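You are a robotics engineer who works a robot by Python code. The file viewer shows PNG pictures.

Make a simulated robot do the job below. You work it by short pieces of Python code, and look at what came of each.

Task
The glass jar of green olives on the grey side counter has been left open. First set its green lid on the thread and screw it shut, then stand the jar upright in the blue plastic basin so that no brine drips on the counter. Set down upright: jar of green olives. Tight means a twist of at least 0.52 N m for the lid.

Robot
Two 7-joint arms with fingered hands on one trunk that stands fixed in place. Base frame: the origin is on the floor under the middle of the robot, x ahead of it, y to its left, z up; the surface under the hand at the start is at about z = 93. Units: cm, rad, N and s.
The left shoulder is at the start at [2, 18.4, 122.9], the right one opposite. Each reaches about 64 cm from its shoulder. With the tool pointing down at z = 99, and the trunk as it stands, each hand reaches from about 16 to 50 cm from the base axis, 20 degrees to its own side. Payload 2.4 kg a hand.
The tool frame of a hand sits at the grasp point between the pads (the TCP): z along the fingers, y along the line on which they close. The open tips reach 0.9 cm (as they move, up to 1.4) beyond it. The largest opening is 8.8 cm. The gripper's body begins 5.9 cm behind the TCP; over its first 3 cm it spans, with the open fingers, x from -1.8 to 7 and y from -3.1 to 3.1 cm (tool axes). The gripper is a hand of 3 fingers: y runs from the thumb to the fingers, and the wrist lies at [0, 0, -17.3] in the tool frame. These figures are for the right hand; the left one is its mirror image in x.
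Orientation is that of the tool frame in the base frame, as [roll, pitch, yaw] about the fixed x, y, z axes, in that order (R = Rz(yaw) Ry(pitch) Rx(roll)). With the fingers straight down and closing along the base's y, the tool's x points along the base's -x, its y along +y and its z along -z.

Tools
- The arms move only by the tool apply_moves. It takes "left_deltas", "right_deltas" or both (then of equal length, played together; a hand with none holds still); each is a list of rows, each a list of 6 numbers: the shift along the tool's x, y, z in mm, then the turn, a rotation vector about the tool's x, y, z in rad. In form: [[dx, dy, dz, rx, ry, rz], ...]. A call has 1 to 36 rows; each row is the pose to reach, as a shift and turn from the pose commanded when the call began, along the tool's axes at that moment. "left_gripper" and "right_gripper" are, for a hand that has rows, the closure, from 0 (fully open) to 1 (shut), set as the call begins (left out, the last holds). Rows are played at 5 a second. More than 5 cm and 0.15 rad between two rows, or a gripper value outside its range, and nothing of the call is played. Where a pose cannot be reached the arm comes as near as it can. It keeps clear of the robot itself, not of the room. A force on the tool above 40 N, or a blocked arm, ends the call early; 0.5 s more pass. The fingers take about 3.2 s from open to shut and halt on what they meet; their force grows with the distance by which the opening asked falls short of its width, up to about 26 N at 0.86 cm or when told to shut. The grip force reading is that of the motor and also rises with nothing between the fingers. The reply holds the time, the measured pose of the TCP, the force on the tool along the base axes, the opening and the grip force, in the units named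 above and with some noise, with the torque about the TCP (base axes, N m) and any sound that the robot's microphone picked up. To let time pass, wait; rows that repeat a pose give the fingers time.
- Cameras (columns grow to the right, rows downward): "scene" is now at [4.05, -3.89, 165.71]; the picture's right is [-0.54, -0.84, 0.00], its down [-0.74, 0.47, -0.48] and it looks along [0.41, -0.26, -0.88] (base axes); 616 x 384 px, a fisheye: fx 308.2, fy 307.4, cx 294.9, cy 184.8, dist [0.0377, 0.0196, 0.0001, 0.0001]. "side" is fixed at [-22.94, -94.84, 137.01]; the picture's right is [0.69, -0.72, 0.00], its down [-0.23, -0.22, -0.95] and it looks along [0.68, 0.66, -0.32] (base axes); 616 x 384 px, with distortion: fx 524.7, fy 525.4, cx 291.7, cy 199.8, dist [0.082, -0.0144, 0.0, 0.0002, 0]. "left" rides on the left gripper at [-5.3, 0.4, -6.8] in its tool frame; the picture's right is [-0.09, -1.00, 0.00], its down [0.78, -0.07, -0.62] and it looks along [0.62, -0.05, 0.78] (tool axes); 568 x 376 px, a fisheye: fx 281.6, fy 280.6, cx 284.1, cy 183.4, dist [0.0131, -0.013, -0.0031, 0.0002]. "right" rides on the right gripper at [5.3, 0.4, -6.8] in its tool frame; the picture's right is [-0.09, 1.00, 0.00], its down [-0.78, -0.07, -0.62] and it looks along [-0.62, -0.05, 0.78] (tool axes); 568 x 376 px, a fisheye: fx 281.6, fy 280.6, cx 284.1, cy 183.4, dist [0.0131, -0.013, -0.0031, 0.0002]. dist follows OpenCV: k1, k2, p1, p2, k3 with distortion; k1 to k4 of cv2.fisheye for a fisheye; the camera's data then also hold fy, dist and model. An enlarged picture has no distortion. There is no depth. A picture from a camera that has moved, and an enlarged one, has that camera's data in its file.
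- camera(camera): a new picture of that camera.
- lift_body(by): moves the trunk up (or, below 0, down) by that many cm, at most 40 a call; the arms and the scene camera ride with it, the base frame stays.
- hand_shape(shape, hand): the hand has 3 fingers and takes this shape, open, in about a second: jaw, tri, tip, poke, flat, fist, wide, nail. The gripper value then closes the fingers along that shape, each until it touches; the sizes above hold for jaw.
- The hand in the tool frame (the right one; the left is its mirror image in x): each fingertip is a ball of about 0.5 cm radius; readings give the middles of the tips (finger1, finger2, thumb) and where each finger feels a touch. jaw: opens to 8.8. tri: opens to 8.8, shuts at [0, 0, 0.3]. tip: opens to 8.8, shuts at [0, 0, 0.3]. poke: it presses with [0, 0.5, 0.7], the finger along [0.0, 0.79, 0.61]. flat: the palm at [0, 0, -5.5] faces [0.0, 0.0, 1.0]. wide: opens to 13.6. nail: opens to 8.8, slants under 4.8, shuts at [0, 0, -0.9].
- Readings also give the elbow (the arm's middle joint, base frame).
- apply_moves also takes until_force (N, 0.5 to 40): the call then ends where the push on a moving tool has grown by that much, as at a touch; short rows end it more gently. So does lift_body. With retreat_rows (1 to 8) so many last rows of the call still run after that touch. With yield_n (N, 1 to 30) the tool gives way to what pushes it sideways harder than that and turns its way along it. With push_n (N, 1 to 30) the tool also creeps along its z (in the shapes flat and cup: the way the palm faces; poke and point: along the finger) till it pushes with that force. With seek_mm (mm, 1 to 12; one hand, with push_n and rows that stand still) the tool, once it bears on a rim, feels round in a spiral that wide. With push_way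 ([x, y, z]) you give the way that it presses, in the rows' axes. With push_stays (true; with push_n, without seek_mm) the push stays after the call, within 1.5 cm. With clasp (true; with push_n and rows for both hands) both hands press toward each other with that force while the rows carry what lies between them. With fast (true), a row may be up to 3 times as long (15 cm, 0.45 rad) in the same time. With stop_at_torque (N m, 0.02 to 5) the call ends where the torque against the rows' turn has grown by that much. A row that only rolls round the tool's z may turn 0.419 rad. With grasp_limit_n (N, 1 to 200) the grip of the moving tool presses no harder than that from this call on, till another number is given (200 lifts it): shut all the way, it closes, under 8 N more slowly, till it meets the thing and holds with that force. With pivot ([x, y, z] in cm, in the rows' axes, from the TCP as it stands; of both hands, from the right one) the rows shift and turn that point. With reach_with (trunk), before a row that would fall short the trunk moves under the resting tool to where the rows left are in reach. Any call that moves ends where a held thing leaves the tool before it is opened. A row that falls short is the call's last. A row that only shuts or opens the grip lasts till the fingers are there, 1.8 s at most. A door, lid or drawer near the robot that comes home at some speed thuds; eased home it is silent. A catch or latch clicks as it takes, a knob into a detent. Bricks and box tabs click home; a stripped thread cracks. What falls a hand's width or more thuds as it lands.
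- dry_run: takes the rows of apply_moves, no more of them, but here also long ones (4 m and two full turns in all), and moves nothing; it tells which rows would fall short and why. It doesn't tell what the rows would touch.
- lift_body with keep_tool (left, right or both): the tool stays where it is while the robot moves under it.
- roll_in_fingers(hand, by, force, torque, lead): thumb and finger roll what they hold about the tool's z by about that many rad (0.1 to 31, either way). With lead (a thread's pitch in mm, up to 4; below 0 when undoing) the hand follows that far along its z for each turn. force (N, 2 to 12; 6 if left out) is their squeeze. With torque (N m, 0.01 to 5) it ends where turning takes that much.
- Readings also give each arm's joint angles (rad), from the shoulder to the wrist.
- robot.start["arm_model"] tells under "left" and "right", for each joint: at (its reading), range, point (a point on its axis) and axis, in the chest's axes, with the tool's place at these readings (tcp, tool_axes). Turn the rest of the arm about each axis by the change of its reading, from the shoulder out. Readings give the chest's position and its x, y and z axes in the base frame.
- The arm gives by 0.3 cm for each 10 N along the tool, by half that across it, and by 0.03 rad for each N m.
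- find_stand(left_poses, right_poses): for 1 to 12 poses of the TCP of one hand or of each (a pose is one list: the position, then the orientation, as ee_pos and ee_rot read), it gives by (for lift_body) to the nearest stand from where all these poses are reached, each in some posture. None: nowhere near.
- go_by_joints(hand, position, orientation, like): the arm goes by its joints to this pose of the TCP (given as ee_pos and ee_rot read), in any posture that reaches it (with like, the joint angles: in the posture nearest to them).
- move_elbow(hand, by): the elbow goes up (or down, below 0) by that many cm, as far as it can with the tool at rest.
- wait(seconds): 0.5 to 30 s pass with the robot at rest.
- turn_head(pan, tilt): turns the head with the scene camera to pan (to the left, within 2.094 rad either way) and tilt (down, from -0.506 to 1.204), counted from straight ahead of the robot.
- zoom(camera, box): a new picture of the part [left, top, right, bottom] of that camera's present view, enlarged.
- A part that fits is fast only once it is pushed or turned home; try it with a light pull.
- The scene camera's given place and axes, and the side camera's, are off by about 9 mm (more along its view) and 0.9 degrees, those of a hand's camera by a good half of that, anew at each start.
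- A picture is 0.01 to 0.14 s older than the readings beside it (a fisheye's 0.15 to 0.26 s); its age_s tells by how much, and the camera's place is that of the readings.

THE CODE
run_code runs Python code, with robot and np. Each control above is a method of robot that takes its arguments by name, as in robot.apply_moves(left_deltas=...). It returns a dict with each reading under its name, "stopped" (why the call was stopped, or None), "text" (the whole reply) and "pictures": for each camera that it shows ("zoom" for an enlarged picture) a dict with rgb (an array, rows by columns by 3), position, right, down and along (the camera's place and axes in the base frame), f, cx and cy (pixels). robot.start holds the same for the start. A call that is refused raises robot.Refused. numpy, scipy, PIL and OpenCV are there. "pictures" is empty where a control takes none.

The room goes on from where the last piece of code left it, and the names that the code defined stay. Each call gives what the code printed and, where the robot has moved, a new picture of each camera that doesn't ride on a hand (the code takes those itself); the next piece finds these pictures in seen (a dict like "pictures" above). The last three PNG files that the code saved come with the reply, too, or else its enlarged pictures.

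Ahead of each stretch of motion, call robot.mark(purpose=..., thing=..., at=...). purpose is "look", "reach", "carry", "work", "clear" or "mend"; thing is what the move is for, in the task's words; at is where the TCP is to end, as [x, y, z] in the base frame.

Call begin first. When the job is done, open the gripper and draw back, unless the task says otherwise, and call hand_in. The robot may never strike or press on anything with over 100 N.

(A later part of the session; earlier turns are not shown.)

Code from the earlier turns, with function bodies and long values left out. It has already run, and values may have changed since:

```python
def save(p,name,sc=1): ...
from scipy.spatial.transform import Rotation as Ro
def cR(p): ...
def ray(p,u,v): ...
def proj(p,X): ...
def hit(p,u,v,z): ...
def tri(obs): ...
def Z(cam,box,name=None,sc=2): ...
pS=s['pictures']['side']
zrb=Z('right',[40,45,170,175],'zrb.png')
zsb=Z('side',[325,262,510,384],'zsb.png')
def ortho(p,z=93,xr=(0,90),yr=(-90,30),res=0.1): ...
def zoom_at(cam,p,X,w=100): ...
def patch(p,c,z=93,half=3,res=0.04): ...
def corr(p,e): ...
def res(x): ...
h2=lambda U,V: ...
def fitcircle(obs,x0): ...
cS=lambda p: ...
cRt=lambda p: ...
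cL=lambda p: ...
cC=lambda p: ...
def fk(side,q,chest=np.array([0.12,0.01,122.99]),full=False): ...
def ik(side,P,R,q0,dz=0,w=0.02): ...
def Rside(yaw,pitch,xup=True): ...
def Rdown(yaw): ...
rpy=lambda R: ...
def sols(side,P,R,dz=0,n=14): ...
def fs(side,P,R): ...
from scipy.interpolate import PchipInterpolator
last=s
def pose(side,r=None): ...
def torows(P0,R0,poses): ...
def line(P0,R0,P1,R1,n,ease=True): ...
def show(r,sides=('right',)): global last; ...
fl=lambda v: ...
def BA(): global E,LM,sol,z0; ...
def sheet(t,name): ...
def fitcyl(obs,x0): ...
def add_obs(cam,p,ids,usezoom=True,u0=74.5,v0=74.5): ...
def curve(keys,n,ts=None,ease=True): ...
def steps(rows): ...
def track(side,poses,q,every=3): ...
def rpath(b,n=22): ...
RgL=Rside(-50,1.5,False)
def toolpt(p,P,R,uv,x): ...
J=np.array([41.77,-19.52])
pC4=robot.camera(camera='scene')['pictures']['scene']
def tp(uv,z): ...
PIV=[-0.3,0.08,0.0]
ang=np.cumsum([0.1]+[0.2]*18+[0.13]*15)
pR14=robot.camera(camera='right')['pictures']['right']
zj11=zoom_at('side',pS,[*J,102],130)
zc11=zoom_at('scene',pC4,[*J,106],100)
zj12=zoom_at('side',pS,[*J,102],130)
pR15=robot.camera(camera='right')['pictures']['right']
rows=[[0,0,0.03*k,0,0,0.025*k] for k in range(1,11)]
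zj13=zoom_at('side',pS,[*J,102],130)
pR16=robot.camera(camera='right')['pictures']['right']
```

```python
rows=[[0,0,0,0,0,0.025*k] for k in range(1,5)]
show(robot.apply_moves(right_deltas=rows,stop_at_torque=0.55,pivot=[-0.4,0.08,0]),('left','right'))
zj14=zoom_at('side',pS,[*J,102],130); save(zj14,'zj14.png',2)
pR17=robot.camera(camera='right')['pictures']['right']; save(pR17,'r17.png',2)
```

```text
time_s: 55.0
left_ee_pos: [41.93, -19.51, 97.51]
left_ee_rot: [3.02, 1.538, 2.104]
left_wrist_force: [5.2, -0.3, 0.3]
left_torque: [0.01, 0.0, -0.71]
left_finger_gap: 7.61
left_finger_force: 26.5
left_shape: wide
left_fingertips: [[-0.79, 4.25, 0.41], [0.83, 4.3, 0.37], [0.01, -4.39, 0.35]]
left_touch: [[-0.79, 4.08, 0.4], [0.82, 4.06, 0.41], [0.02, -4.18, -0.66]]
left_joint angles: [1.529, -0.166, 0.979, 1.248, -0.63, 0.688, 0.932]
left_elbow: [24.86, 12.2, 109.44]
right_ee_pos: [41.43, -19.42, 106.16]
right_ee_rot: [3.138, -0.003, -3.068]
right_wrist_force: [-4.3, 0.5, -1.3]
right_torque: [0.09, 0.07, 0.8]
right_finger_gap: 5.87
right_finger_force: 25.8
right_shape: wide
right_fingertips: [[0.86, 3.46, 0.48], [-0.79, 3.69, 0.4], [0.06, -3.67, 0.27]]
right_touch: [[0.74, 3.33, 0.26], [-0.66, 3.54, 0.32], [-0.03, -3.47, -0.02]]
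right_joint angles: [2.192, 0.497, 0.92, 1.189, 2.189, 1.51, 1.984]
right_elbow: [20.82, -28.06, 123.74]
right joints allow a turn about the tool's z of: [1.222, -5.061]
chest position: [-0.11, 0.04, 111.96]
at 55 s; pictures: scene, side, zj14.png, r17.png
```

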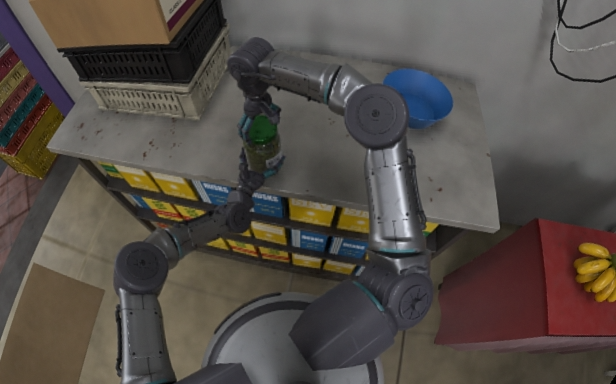

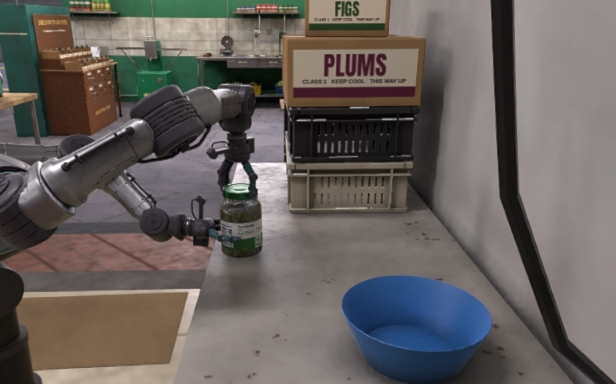

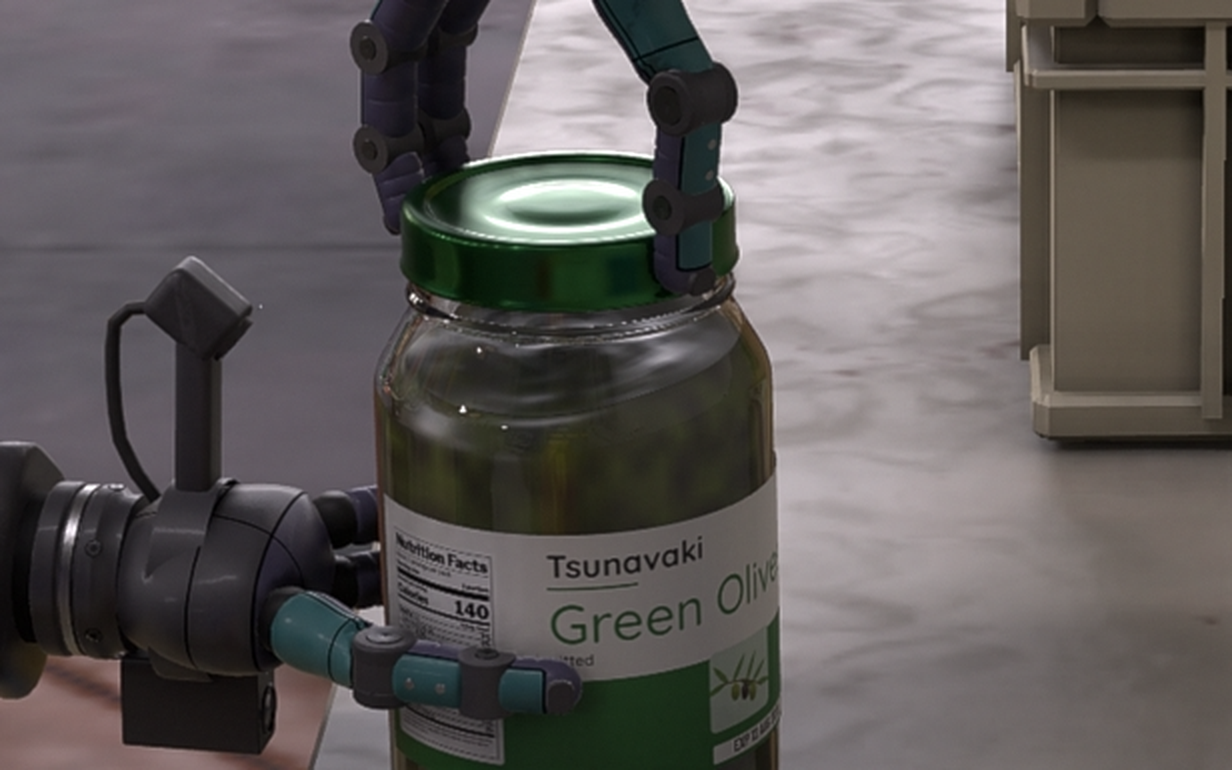

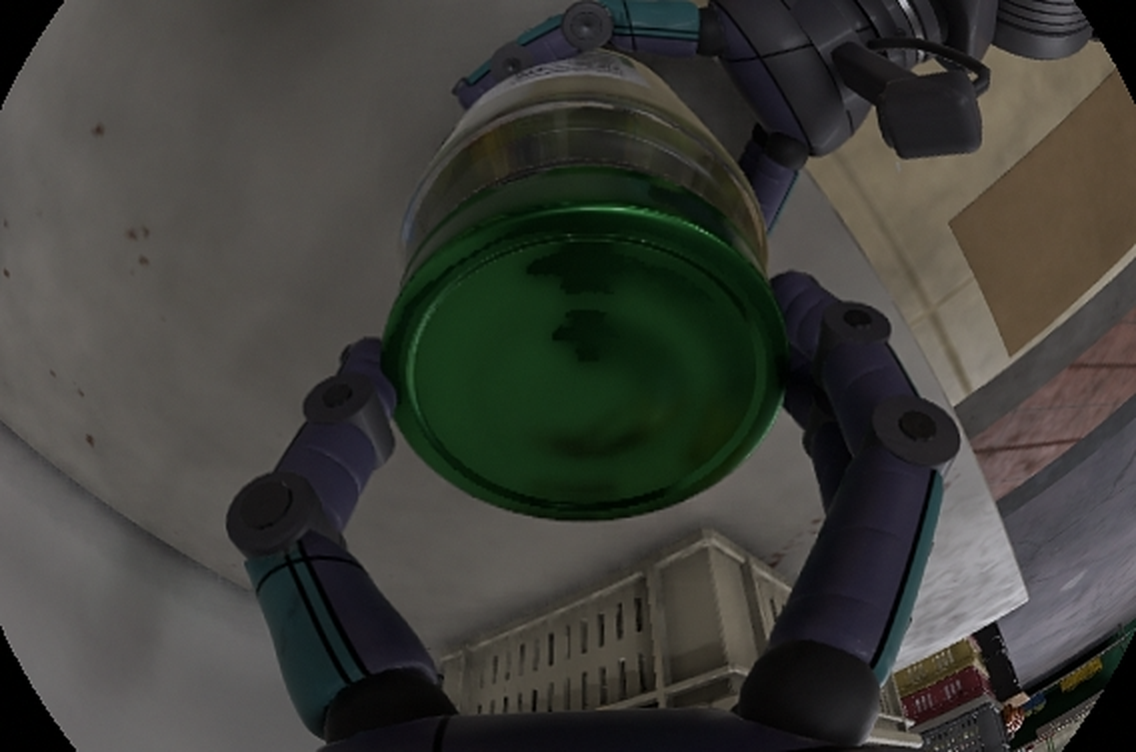

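```python
PR,RR=pose('right'); PL,RL=pose('left')
print('basin',fitcircle([(cS(zsb),[(142,270),(1080,380),(520,88),(700,565),(400,510),(900,175)]),(cRt(zrb),[(317,530),(505,342),(1044,800),(840,979),(890,512),(500,835)])],[35,-62,100,10]))
print('basin floor',fitcircle([(cS(zsb),[(310,462),(520,398),(400,412),(700,428)]),(cRt(zrb),[(608,540),(730,421),(910,812),(700,722),(1015,750)])],[35,-62,93,6]))
J=np.array([41.95,-19.55]); YG=8; Rg=Rside(YG,26); G=np.array([*J,101.1])-0.3*Rg[:,2]; Pre=G-6*Rg[:,2]+[0,0,1.2]
roll0=np.radians(YG)-last['right_ee_rot'][2]
N=35
def trap(i0,i1,r=3):
    v=np.array([max(0,min(1,(i-i0+1)/(r+1),(i1-i+1)/(r+1))) for i in range(N)],float); return np.cumsum(v)/v.sum()
a_roll=trap(4,30,2); a_pit=trap(10,34,4)
f=PchipInterpolator([-1,2,7,18,27,34],[PR,PR,PR+[-0.2,0,3.0],[38.8,-19.9,110.5],[36.5,-20.3,108.5],Pre])
pr=[(f(i),RR if i<4 else Rside(YG,90-64*a_pit[i])@Ro.from_rotvec([0,0,roll0*(1-a_roll[i])]).as_matrix()) for i in range(N)]
BackL=PL-14*RgL[:,2]+[0,0,2]
pl=[(PL,RL)]*5+line(PL,RL,BackL,RL,12); pl+=[pl[-1]]*(N-len(pl))
# clearance of the right hand to the jar
def jd(X):
    r=np.hypot(*(X[:2]-J)); prof=np.array([[4.22,93],[4.22,102.8],[3.45,104.6],[3.45,106.5],[0,106.5]]); best=9e9
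    for a,b in zip(prof[:-1],prof[1:]):
        p=np.array([r,X[2]]); t=np.clip((p-a)@(b-a)/((b-a)@(b-a)),0,1); best=min(best,np.linalg.norm(p-a-t*(b-a)))
    return best
hp=np.array([[.8,4.95,.3],[-.8,4.95,.3],[0,-5.1,.2],[.8,3.75,-3.3],[-.8,3.75,-3.3],[0,-3.8,-3.1],[0,0,-6],[5.8,.4,-7],[-3.8,0,-7]])
print([round(min(jd(P+R@h) for h in hp)-0.6,1) for P,R in pr])
rr=torows(PR,RR,pr); rl=torows(PL,RL,pl); print(steps(rr))
DZ=last['chest position'][2]-122.99
track('right',pr+[(G,Rg)],np.array(last['right_joint angles']),4)
print(robot.dry_run(right_deltas=rr+torows(PR,RR,[(G,Rg)]),left_deltas=rl+rl[-1:])['text'])
```

```text
basin (array([ 35.365, -62.959,  99.85 ,   9.958]), np.float64(0.08352535426258889))
basin floor (array([ 35.388, -62.979,  93.068,   6.8  ]), np.float64(0.04977340542624642))
[np.float64(0.9), np.float64(0.9), np.float64(0.9), np.float64(0.9), np.float64(0.9), np.float64(1.3), np.float64(1.8), np.float64(2.2), np.float64(2.3), np.float64(2.4), np.float64(2.6), np.float64(2.8), np.float64(3.0), np.float64(3.4), np.float64(3.8), np.float64(3.9), np.float64(4.0), np.float64(4.0), np.float64(4.0), np.float64(4.0), np.float64(4.1), np.float64(4.1), np.float64(4.1), np.float64(4.1), np.float64(4.1), np.float64(4.0), np.float64(3.9), np.float64(3.7), np.float64(3.5), np.float64(3.3), np.float64(3.2), np.float64(3.1), np.float64(3.0), np.float64(3.0), np.float64(3.0)]
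(np.float64(8.4), np.float64(0.139))
   0 [ 41.4 -19.4 106.2] [2.19 0.5  0.92 1.19 2.19 1.5  1.99] 0.0 [ 20.9 -28.  123.4]
   4 [ 41.4 -19.4 107.1] [2.2  0.49 0.93 1.17 2.19 1.53 1.94] 0.0 [ 20.8 -27.9 123.7]
   8 [ 41.1 -19.4 109.4] [2.21 0.49 1.   1.12 2.16 1.62 1.47] 0.0 [ 20.7 -27.8 124. ]
   12 [ 40.4 -19.6 110.1] [2.25 0.57 1.05 1.26 2.11 1.58 1.03] 0.0 [ 19.5 -29.5 124.4]
   16 [ 39.3 -19.8 110.4] [2.35 0.74 1.05 1.58 1.98 1.4  0.67] 0.0 [ 16.6 -32.9 124.6]
   20 [ 38.2 -20.  110.4] [2.43 0.91 1.03 1.87 1.78 1.24 0.32] 0.0 [ 13.8 -35.9 123.6]
   24 [ 37.  -20.2 109.4] [2.5  1.07 0.97 2.15 1.5  1.11 0.01] 0.0 [ 11.3 -38.4 121.8]
   28 [ 36.5 -20.3 108.2] [ 2.54  1.19  0.84  2.36  1.11  1.   -0.26] 0.0 [  9.6 -39.9 119.8]
   32 [ 36.4 -20.3 106.2] [ 2.05  1.35  1.19  2.48  0.69  1.03 -0.28] 0.19 [  9.3 -41.2 114.6]
   35 [ 41.7 -19.6 101.2] [ 1.54  1.19  1.45  2.25  0.39  0.95 -0.21] 0.0 [ 13.3 -39.7 111.4]
right hand would fall short: row 30, 31, 32, 33, 34, 35, 36 (row 30: joint 5, 7 at its end (1 is at the shoulder); short by 0.2 cm and 1.484 rad; another posture of the arm reaches the last pose; with reach_with the robot looks for a place from which the rows are in reach)
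left fingertips at the last pose, as now bent (base frame): [[36.2, -6.5, 100.7], [36.2, -6.5, 99.1], [29.4, -11.9, 99.8]]
right fingertips at the last pose, as now bent (base frame): [[42.8, -23.0, 101.9], [42.1, -23.3, 100.5], [41.5, -16.0, 101.3]]
at 55 s; pictures: scene, side
```

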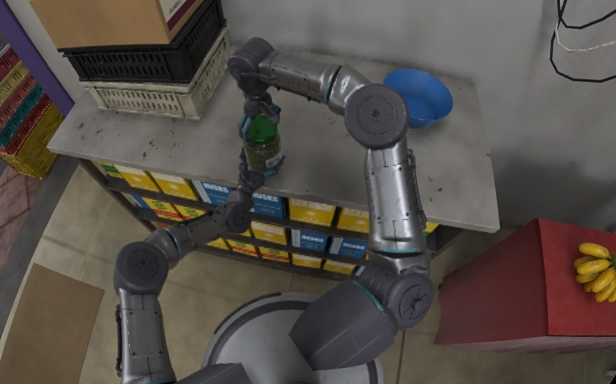

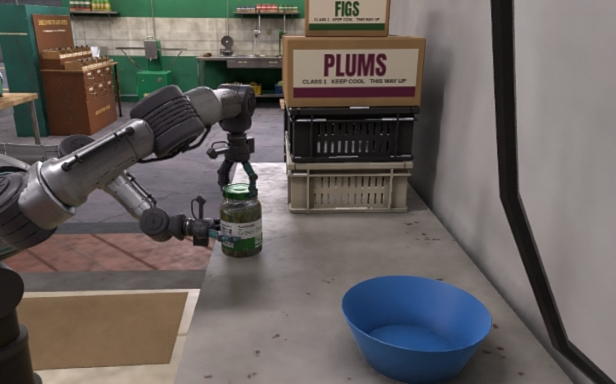

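```python
def torows(P0,R0,poses):
    out=[]; prev=np.zeros(3)
    for P,R in poses:
        v=Ro.from_matrix(R0.T@R).as_rotvec(); n=np.linalg.norm(v)
        if n>1e-6: v=min([v,v*(1-2*np.pi/n)],key=lambda w:np.linalg.norm(w-prev))
        prev=v; out.append(fl(np.r_[10*R0.T@(np.array(P)-P0),v]))
    return out
YG=14; Rg=Rside(YG,27); G=np.array([*J,101.1])-0.3*Rg[:,2]; Pre=G-3.2*Rg[:,2]+[0,0,1.0]
roll0=np.radians(YG)-last['right_ee_rot'][2]
a_roll=trap(4,31,2); a_pit=trap(10,34,4)
f=PchipInterpolator([-1,2,7,18,27,34],[PR,PR,PR+[-0.1,0,2.8],[40.3,-19.8,109.5],[39.0,-20.25,107.5],Pre])
pr=[(f(i),RR if i<4 else Rside(YG,90-63*a_pit[i])@Ro.from_rotvec([0,0,roll0*(1-a_roll[i])]).as_matrix()) for i in range(N)]
print(np.array([min(jd(P+R@h) for h in hp)-0.6 for P,R in pr]).round(1))
rr=torows(PR,RR,pr); print(steps(rr))
track('right',pr+[(G,Rg)],np.array(last['right_joint angles']),17)
B=np.array([35.38,-62.97])
print(robot.dry_run(right_deltas=rr+torows(PR,RR,pr+[(G,Rg)])[-1:],left_deltas=rl+rl[-1:])['text'])
```

```text
[0.9 0.9 0.9 0.9 0.9 1.3 1.7 2.  2.  2.1 2.1 2.2 2.4 2.6 2.6 2.6 2.5 2.4
 2.3 2.2 2.2 2.2 2.2 2.2 2.2 2.2 2.1 2.  1.8 1.6 1.5 1.5 1.5 1.2 1.1]
(np.float64(8.0), np.float64(0.138))
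   0 [ 41.4 -19.4 106.2] [2.19 0.5  0.92 1.19 2.19 1.5  1.99] 0.0 [ 20.9 -28.  123.4]
   17 [ 40.4 -19.8 109.5] [2.31 0.77 1.06 1.58 1.94 1.33 0.55] 0.0 [ 16.8 -33.3 123.8]
   34 [ 38.9 -20.3 103.7] [ 2.3   1.26  0.74  2.35  0.51  0.74 -0.18] 0.0 [ 10.  -40.7 116.5]
   35 [ 41.7 -19.6 101.2] [ 2.12  1.13  0.79  2.21  0.34  0.69 -0.01] 0.0 [ 13.2 -39.3 116.6]
every row is in reach
left fingertips at the last pose, as now bent (base frame): [[36.2, -6.5, 100.7], [36.2, -6.5, 99.1], [29.4, -11.9, 99.8]]
right fingertips at the last pose, as now bent (base frame): [[43.2, -22.9, 101.9], [42.5, -23.3, 100.5], [41.1, -16.0, 101.3]]
at 55 s; pictures: scene, side
```

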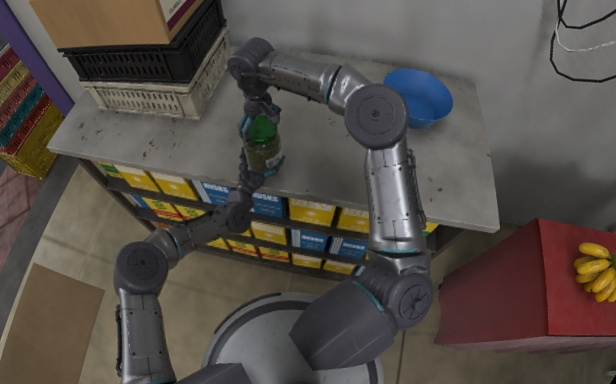

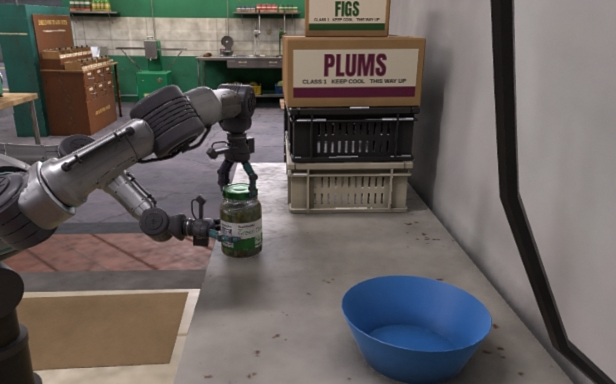

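```python
robot.mark(purpose='clear',thing='green lid',at=fl(PR+[0,0,2.8]))
show(robot.apply_moves(right_deltas=[[0.]*6],left_deltas=[[0.]*6],right_gripper=0.36,left_gripper=0.2),('left','right'))
if last['right_finger_gap']>7.6 and last['left_finger_gap']>9 and not last['stopped']:
    PR,RR=pose('right'); PL,RL=pose('left')
    roll0=np.radians(YG)-last['right_ee_rot'][2]
    if roll0<0: roll0+=2*np.pi
    f=PchipInterpolator([-1,2,7,18,27,34],[PR,PR,PR+[-0.1,0,2.8],[40.3,-19.8,109.5],[39.0,-20.25,107.5],Pre])
    pr=[(f(i),RR if i<4 else Rside(YG,90-63*a_pit[i])@Ro.from_rotvec([0,0,roll0*(1-a_roll[i])]).as_matrix()) for i in range(3,N)]
    pl=line(PL,RL,BackL,RL,12); pl+=[pl[-1]]*(len(pr)-len(pl))
    rr=torows(PR,RR,pr); rl=torows(PL,RL,pl)
    d=robot.dry_run(right_deltas=rr,left_deltas=rl)['text']; print(steps(rr),d)
    if d.startswith('every'):
        robot.mark(purpose='reach',thing='jar of green olives',at=fl(G))
        show(robot.apply_moves(right_deltas=rr,left_deltas=rl,right_gripper=0.16),('left','right')); CR=pr[-1]; CL=pl[-1]
zj15=zoom_at('side',pS,[*J,101],150); save(zj15,'zj15.png',2)
pR18=robot.camera(camera='right')['pictures']['right']; save(pR18,'r18.png',2)
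zc12=zoom_at('scene',pC4,[*J,102],120); save(zc12,'zc12.png',2)
```

```text
time_s: 56.9
left_ee_pos: [41.96, -19.54, 97.47]
left_ee_rot: [3.018, 1.538, 2.101]
left_wrist_force: [1.0, 0.3, 0.3]
left_mean force: [0.23, 0.34, 0.26]
left_torque: [-0.04, 0.03, -0.03]
left_finger_gap: 11.01
left_finger_force: 0.1
left_shape: wide
left_fingertips: [[-0.83, 5.92, -0.32], [0.82, 5.91, -0.27], [-0.06, -6.07, -0.42]]
left_joint angles: [1.527, -0.168, 0.979, 1.244, -0.632, 0.686, 0.934]
left_elbow: [24.84, 12.55, 109.43]
right_ee_pos: [41.46, -19.43, 106.12]
right_ee_rot: [3.138, -0.003, -3.068]
right_wrist_force: [0.3, 0.9, -0.6]
right_mean force: [-0.85, 0.2, 0.19]
right_torque: [0.03, 0.01, 0.03]
right_finger_gap: 8.79
right_finger_force: 0.1
right_shape: wide
right_fingertips: [[0.86, 4.93, 0.42], [-0.69, 4.98, 0.35], [0.07, -5.01, 0.35]]
right_joint angles: [2.19, 0.497, 0.92, 1.187, 2.189, 1.51, 1.984]
right_elbow: [20.82, -28.06, 123.74]
left joints allow a turn about the tool's z of: [4.189, -4.887]
right joints allow a turn about the tool's z of: [1.222, -5.061]
chest position: [-0.1, 0.02, 111.97]
(np.float64(8.0), np.float64(0.138)) every row is in reach
left fingertips at the last pose, as now bent (base frame): [[37.0, -4.9, 100.7], [37.0, -4.9, 99.1], [27.6, -12.4, 99.9]]
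right fingertips at the last pose, as now bent (base frame): [[40.7, -24.9, 104.4], [39.9, -25.1, 103.0], [38.1, -15.4, 103.7]]
time_s: 63.8
left_ee_pos: [32.68, -8.83, 99.88]
left_ee_rot: [3.049, 1.538, 2.157]
left_wrist_force: [0.0, -0.2, 0.3]
left_torque: [0.0, 0.01, 0.02]
left_finger_gap: 11.04
left_finger_force: 0.0
left_shape: wide
left_fingertips: [[-0.83, 5.92, -0.32], [0.79, 6.01, -0.27], [-0.06, -6.07, -0.42]]
left_joint angles: [1.728, 0.229, 0.88, 2.142, -0.546, 1.131, 0.686]
left_elbow: [25.89, 21.8, 113.92]
right_ee_pos: [38.87, -20.17, 103.95]
right_ee_rot: [-3.141, -1.099, 0.219]
right_wrist_force: [0.4, 0.6, -0.3]
right_torque: [0.02, 0.0, -0.01]
right_finger_gap: 11.47
right_finger_force: 0.1
right_shape: wide
right_fingertips: [[0.75, 6.2, -0.5], [-0.82, 6.16, -0.53], [-0.02, -6.29, -0.66]]
right_joint angles: [2.119, 1.295, 0.958, 2.36, 0.548, 0.813, -0.243]
right_elbow: [10.38, -40.77, 115.17]
left joints allow a turn about the tool's z of: [4.363, -4.887]
right joints allow a turn about the tool's z of: [3.316, -5.236]
chest position: [-0.12, 0.03, 111.97]
at 64 s; pictures: scene, side, zj15.png, r18.png, zc12.png
```

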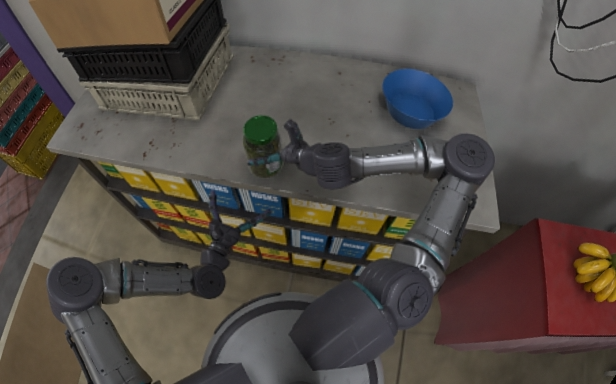

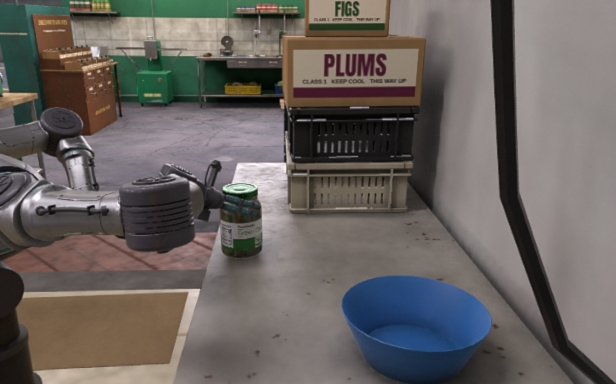

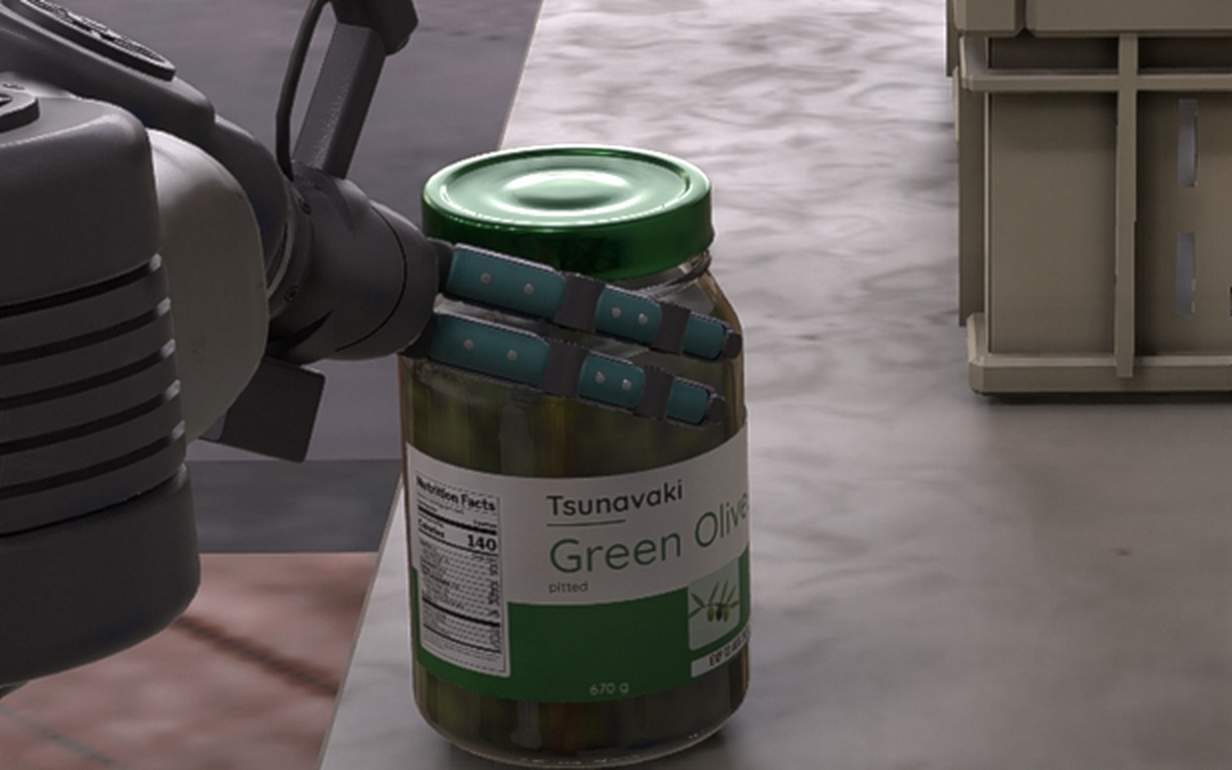

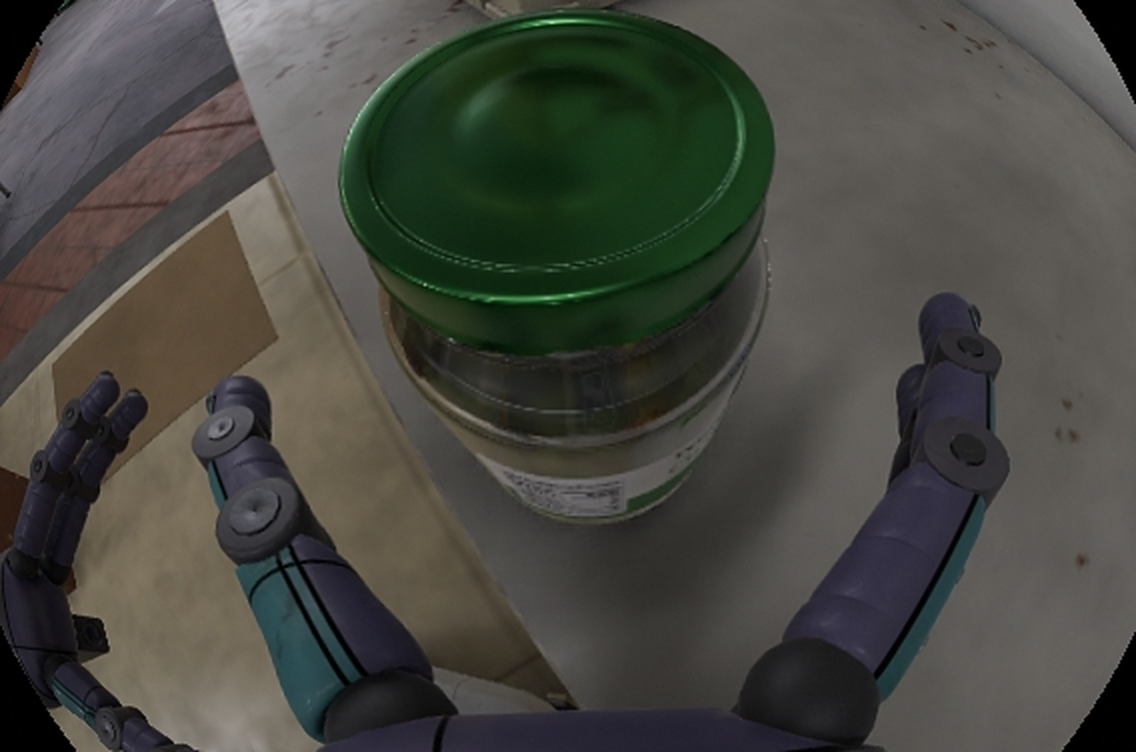

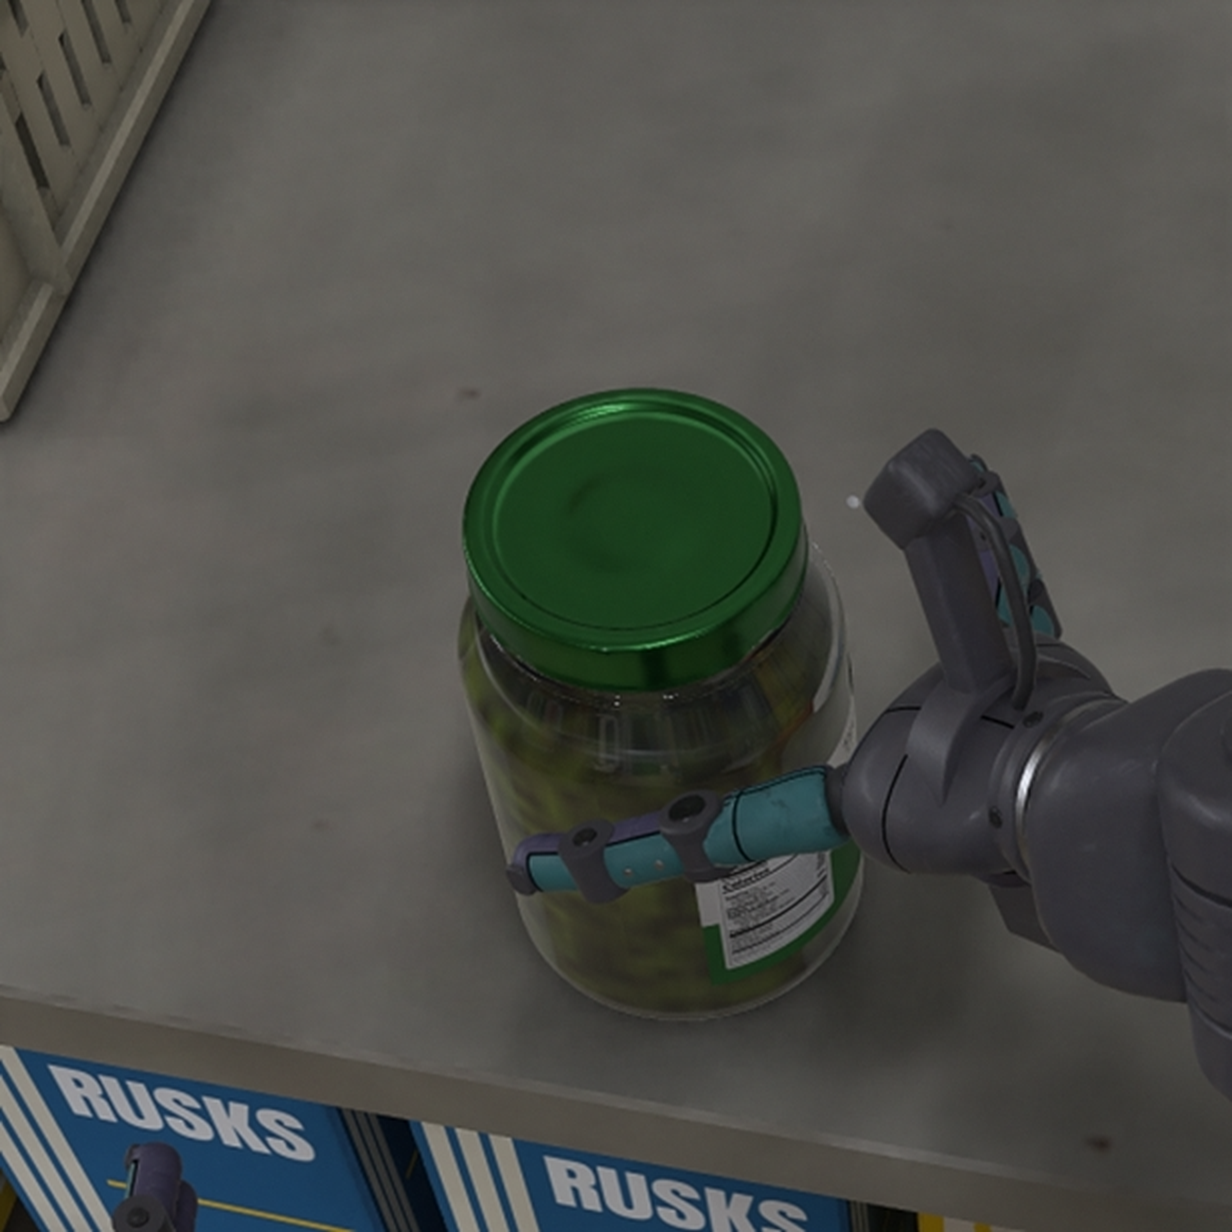

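```python
jc=fitcyl([(cS(zj15),(422,200)),(cS(zj15),(711,192)),(cC(zc12),(463,528)),(cC(zc12),(802,505)),(cRt(pR18),(340,180)),(cRt(pR18),(775,145))],[*J,3.4]); print(jc)
J=jc[0][:2]; G=np.array([*J,101.0])-0.25*Rg[:,2]
pr=line(*CR,G,Rg,6)
show(robot.apply_moves(right_deltas=torows(*CR,pr))); CR=pr[-1]
if not last['stopped'] and np.linalg.norm(last['right_wrist_force'])<3:
    show(robot.apply_moves(right_deltas=[[0.]*6]*2,right_gripper=1.0))
zj16=zoom_at('side',pS,[*J,101],150); save(zj16,'zj16.png',2)
pR19=robot.camera(camera='right')['pictures']['right']; save(pR19,'r19.png',2)
zc13=zoom_at('scene',pC4,[*J,102],120); save(zc13,'zc13.png',1.5)
```

```text
(array([ 42.017, -19.45 ,   3.416]), array([ 0.083,  0.003,  0.015,  0.051, -0.099, -0.053]))
time_s: 65.3
right_ee_pos: [41.66, -19.63, 101.4]
right_ee_rot: [3.139, -1.098, 0.224]
right_wrist_force: [0.1, -0.4, 0.1]
right_torque: [0.01, -0.01, 0.03]
right_finger_gap: 11.47
right_finger_force: 0.1
right_shape: wide
right_fingertips: [[0.75, 6.2, -0.5], [-0.82, 6.16, -0.53], [-0.02, -6.29, -0.66]]
right_joint angles: [1.986, 1.162, 0.963, 2.218, 0.4, 0.754, -0.103]
right_elbow: [12.98, -39.58, 115.44]
right joints allow a turn about the tool's z of: [3.491, -5.236]
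chest position: [-0.11, 0.03, 111.97]
time_s: 67.7
right_ee_pos: [41.67, -19.56, 101.35]
right_ee_rot: [3.137, -1.098, 0.225]
right_wrist_force: [-1.5, 2.5, 0.2]
right_mean force: [-0.09, 0.07, -0.15]
right_torque: [-0.04, -0.02, -0.03]
right_finger_gap: 7.68
right_finger_force: 26.5
right_shape: wide
right_fingertips: [[0.82, 4.21, 0.26], [-0.76, 4.24, 0.4], [-0.01, -4.44, 0.35]]
right_touch: [[0.83, 3.96, 0.26], [-0.81, 3.98, 0.32], [-0.02, -4.15, -1.07]]
right_joint angles: [1.986, 1.162, 0.963, 2.22, 0.398, 0.754, -0.101]
right_elbow: [12.98, -39.58, 115.44]
right joints allow a turn about the tool's z of: [3.491, -5.236]
chest position: [-0.14, 0.06, 111.97]
at 68 s; pictures: scene, side, zj16.png, r19.png, zc13.png
```

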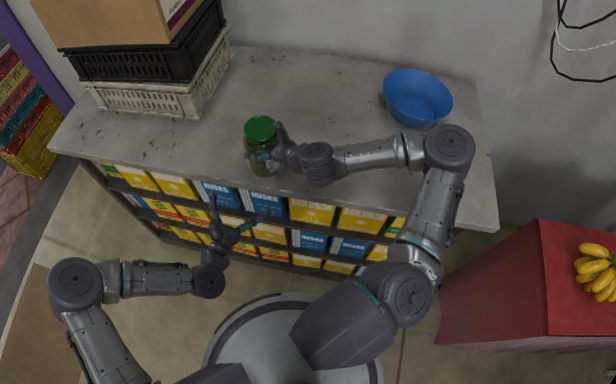

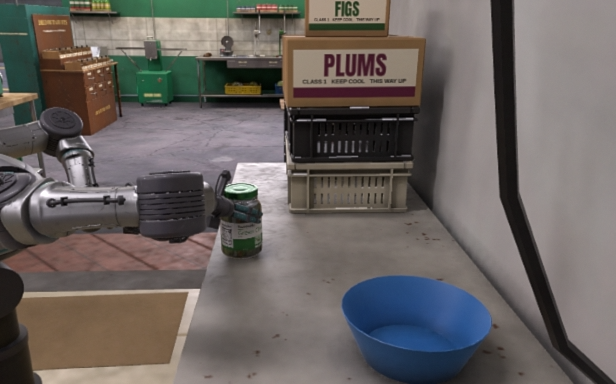

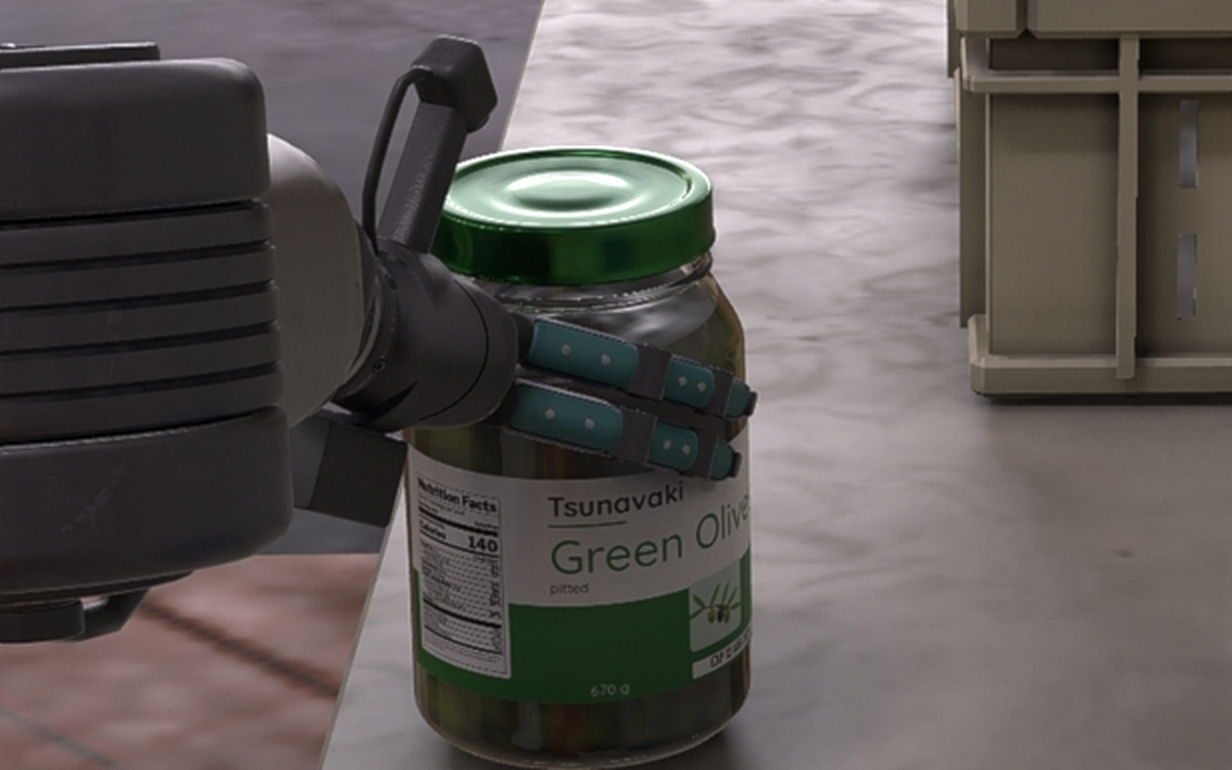

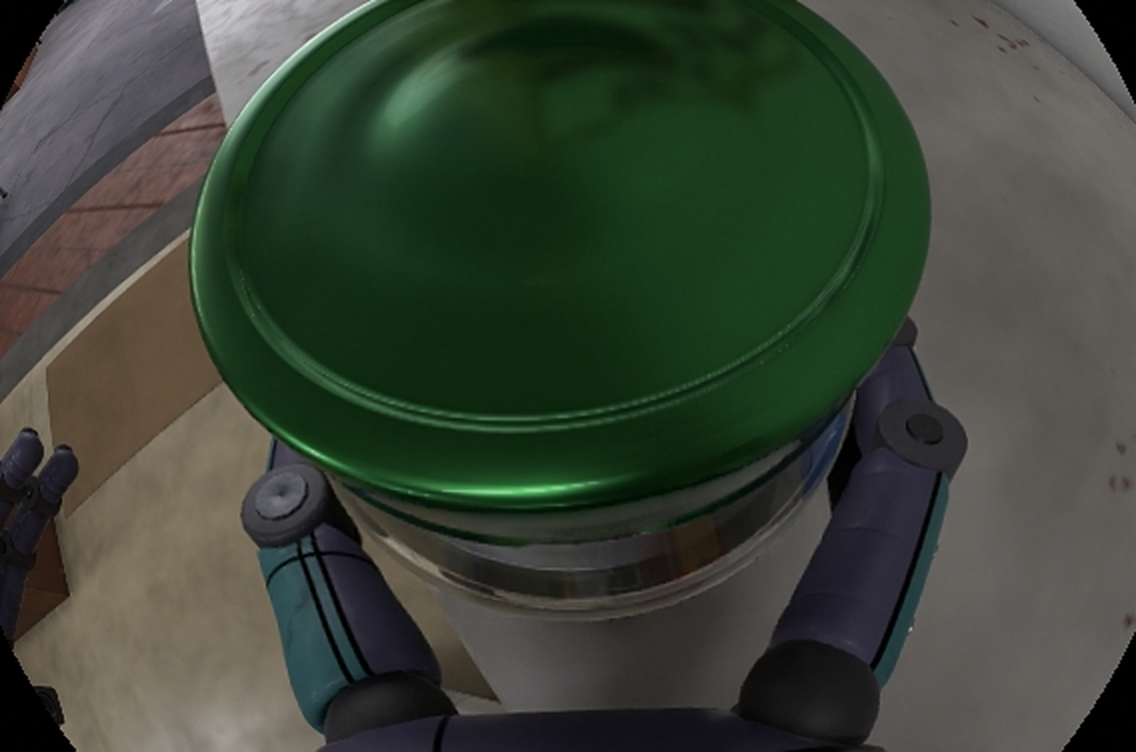

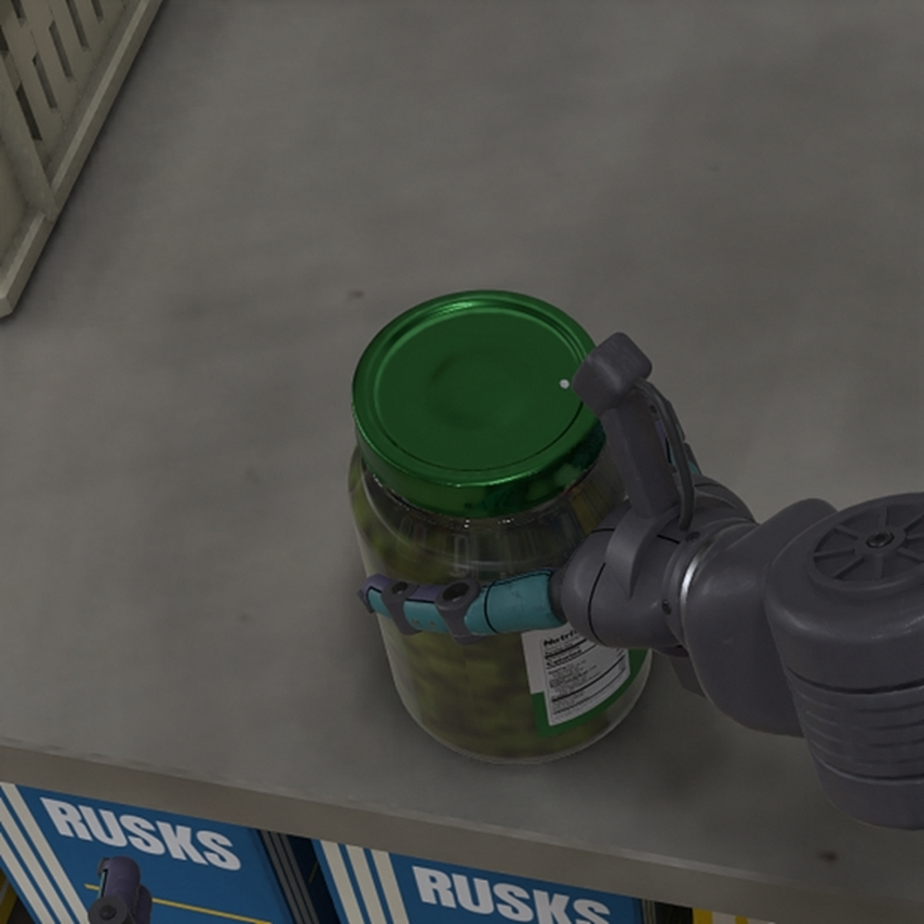

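```python
Rb=Rside(-42,27); GB=np.array([*B,101.0])-0.35*Rb[:,2]; GB[2]=CR[0][2]+0.25
robot.mark(purpose='carry',thing='jar of green olives',at=fl(GB))
z_=CR[0][2]
keys=[CR,(CR[0]+[0.1,-0.6,1.5],Rside(13,27)),(np.array([41.5,-29,z_+5.5]),Rside(2,27)),(np.array([39.2,-44,z_+9.3]),Rside(-19,27)),(np.array([*GB[:2],z_+9.0]),Rb)]
pr=curve(keys,26); rr=torows(*CR,pr)
d=robot.dry_run(right_deltas=torows(*CR,pr+[(GB,Rb),(GB-12*Rb[:,2]+[0,0,5],Rb)]))['text']; print(steps(rr),d)
if d.startswith('every'):
    show(robot.apply_moves(right_deltas=rr)); CR=pr[-1]
zb=zoom_at('side',pS,[*B,103],280); save(zb,'zb.png',2)
pR20=robot.camera(camera='right')['pictures']['right']; save(pR20,'r20.png',2)
zcb=zoom_at('scene',pC4,[*B,103],140); save(zcb,'zcb.png',1.5)
```

```text
(np.float64(28.1), np.float64(0.065)) every row is in reach
right fingertips at the last pose, as now bent (base frame): [[23.9, -58.8, 112.5], [23.4, -58.3, 111.0], [29.6, -52.2, 111.8]]
time_s: 74.2
right_ee_pos: [34.09, -62.7, 110.25]
right_ee_rot: [-3.138, -1.098, -0.761]
right_wrist_force: [0.3, -0.5, -11.2]
right_torque: [0.02, 0.03, -0.02]
right_finger_gap: 7.66
right_finger_force: 26.2
right_shape: wide
right_fingertips: [[0.79, 4.07, 0.42], [-0.8, 4.12, 0.41], [-0.06, -4.54, 0.31]]
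right_touch: [[0.86, 3.91, 0.48], [-0.83, 3.87, 0.41], [0.0, -4.18, -1.09]]
right_joint angles: [2.459, 1.618, 1.014, 1.285, 0.951, 0.874, -1.045]
right_elbow: [3.65, -42.2, 111.75]
right joints allow a turn about the tool's z of: [4.014, -1.92]
chest position: [0.0, -0.05, 111.93]
at 74 s; pictures: scene, side, zb.png, r20.png, zcb.png
```

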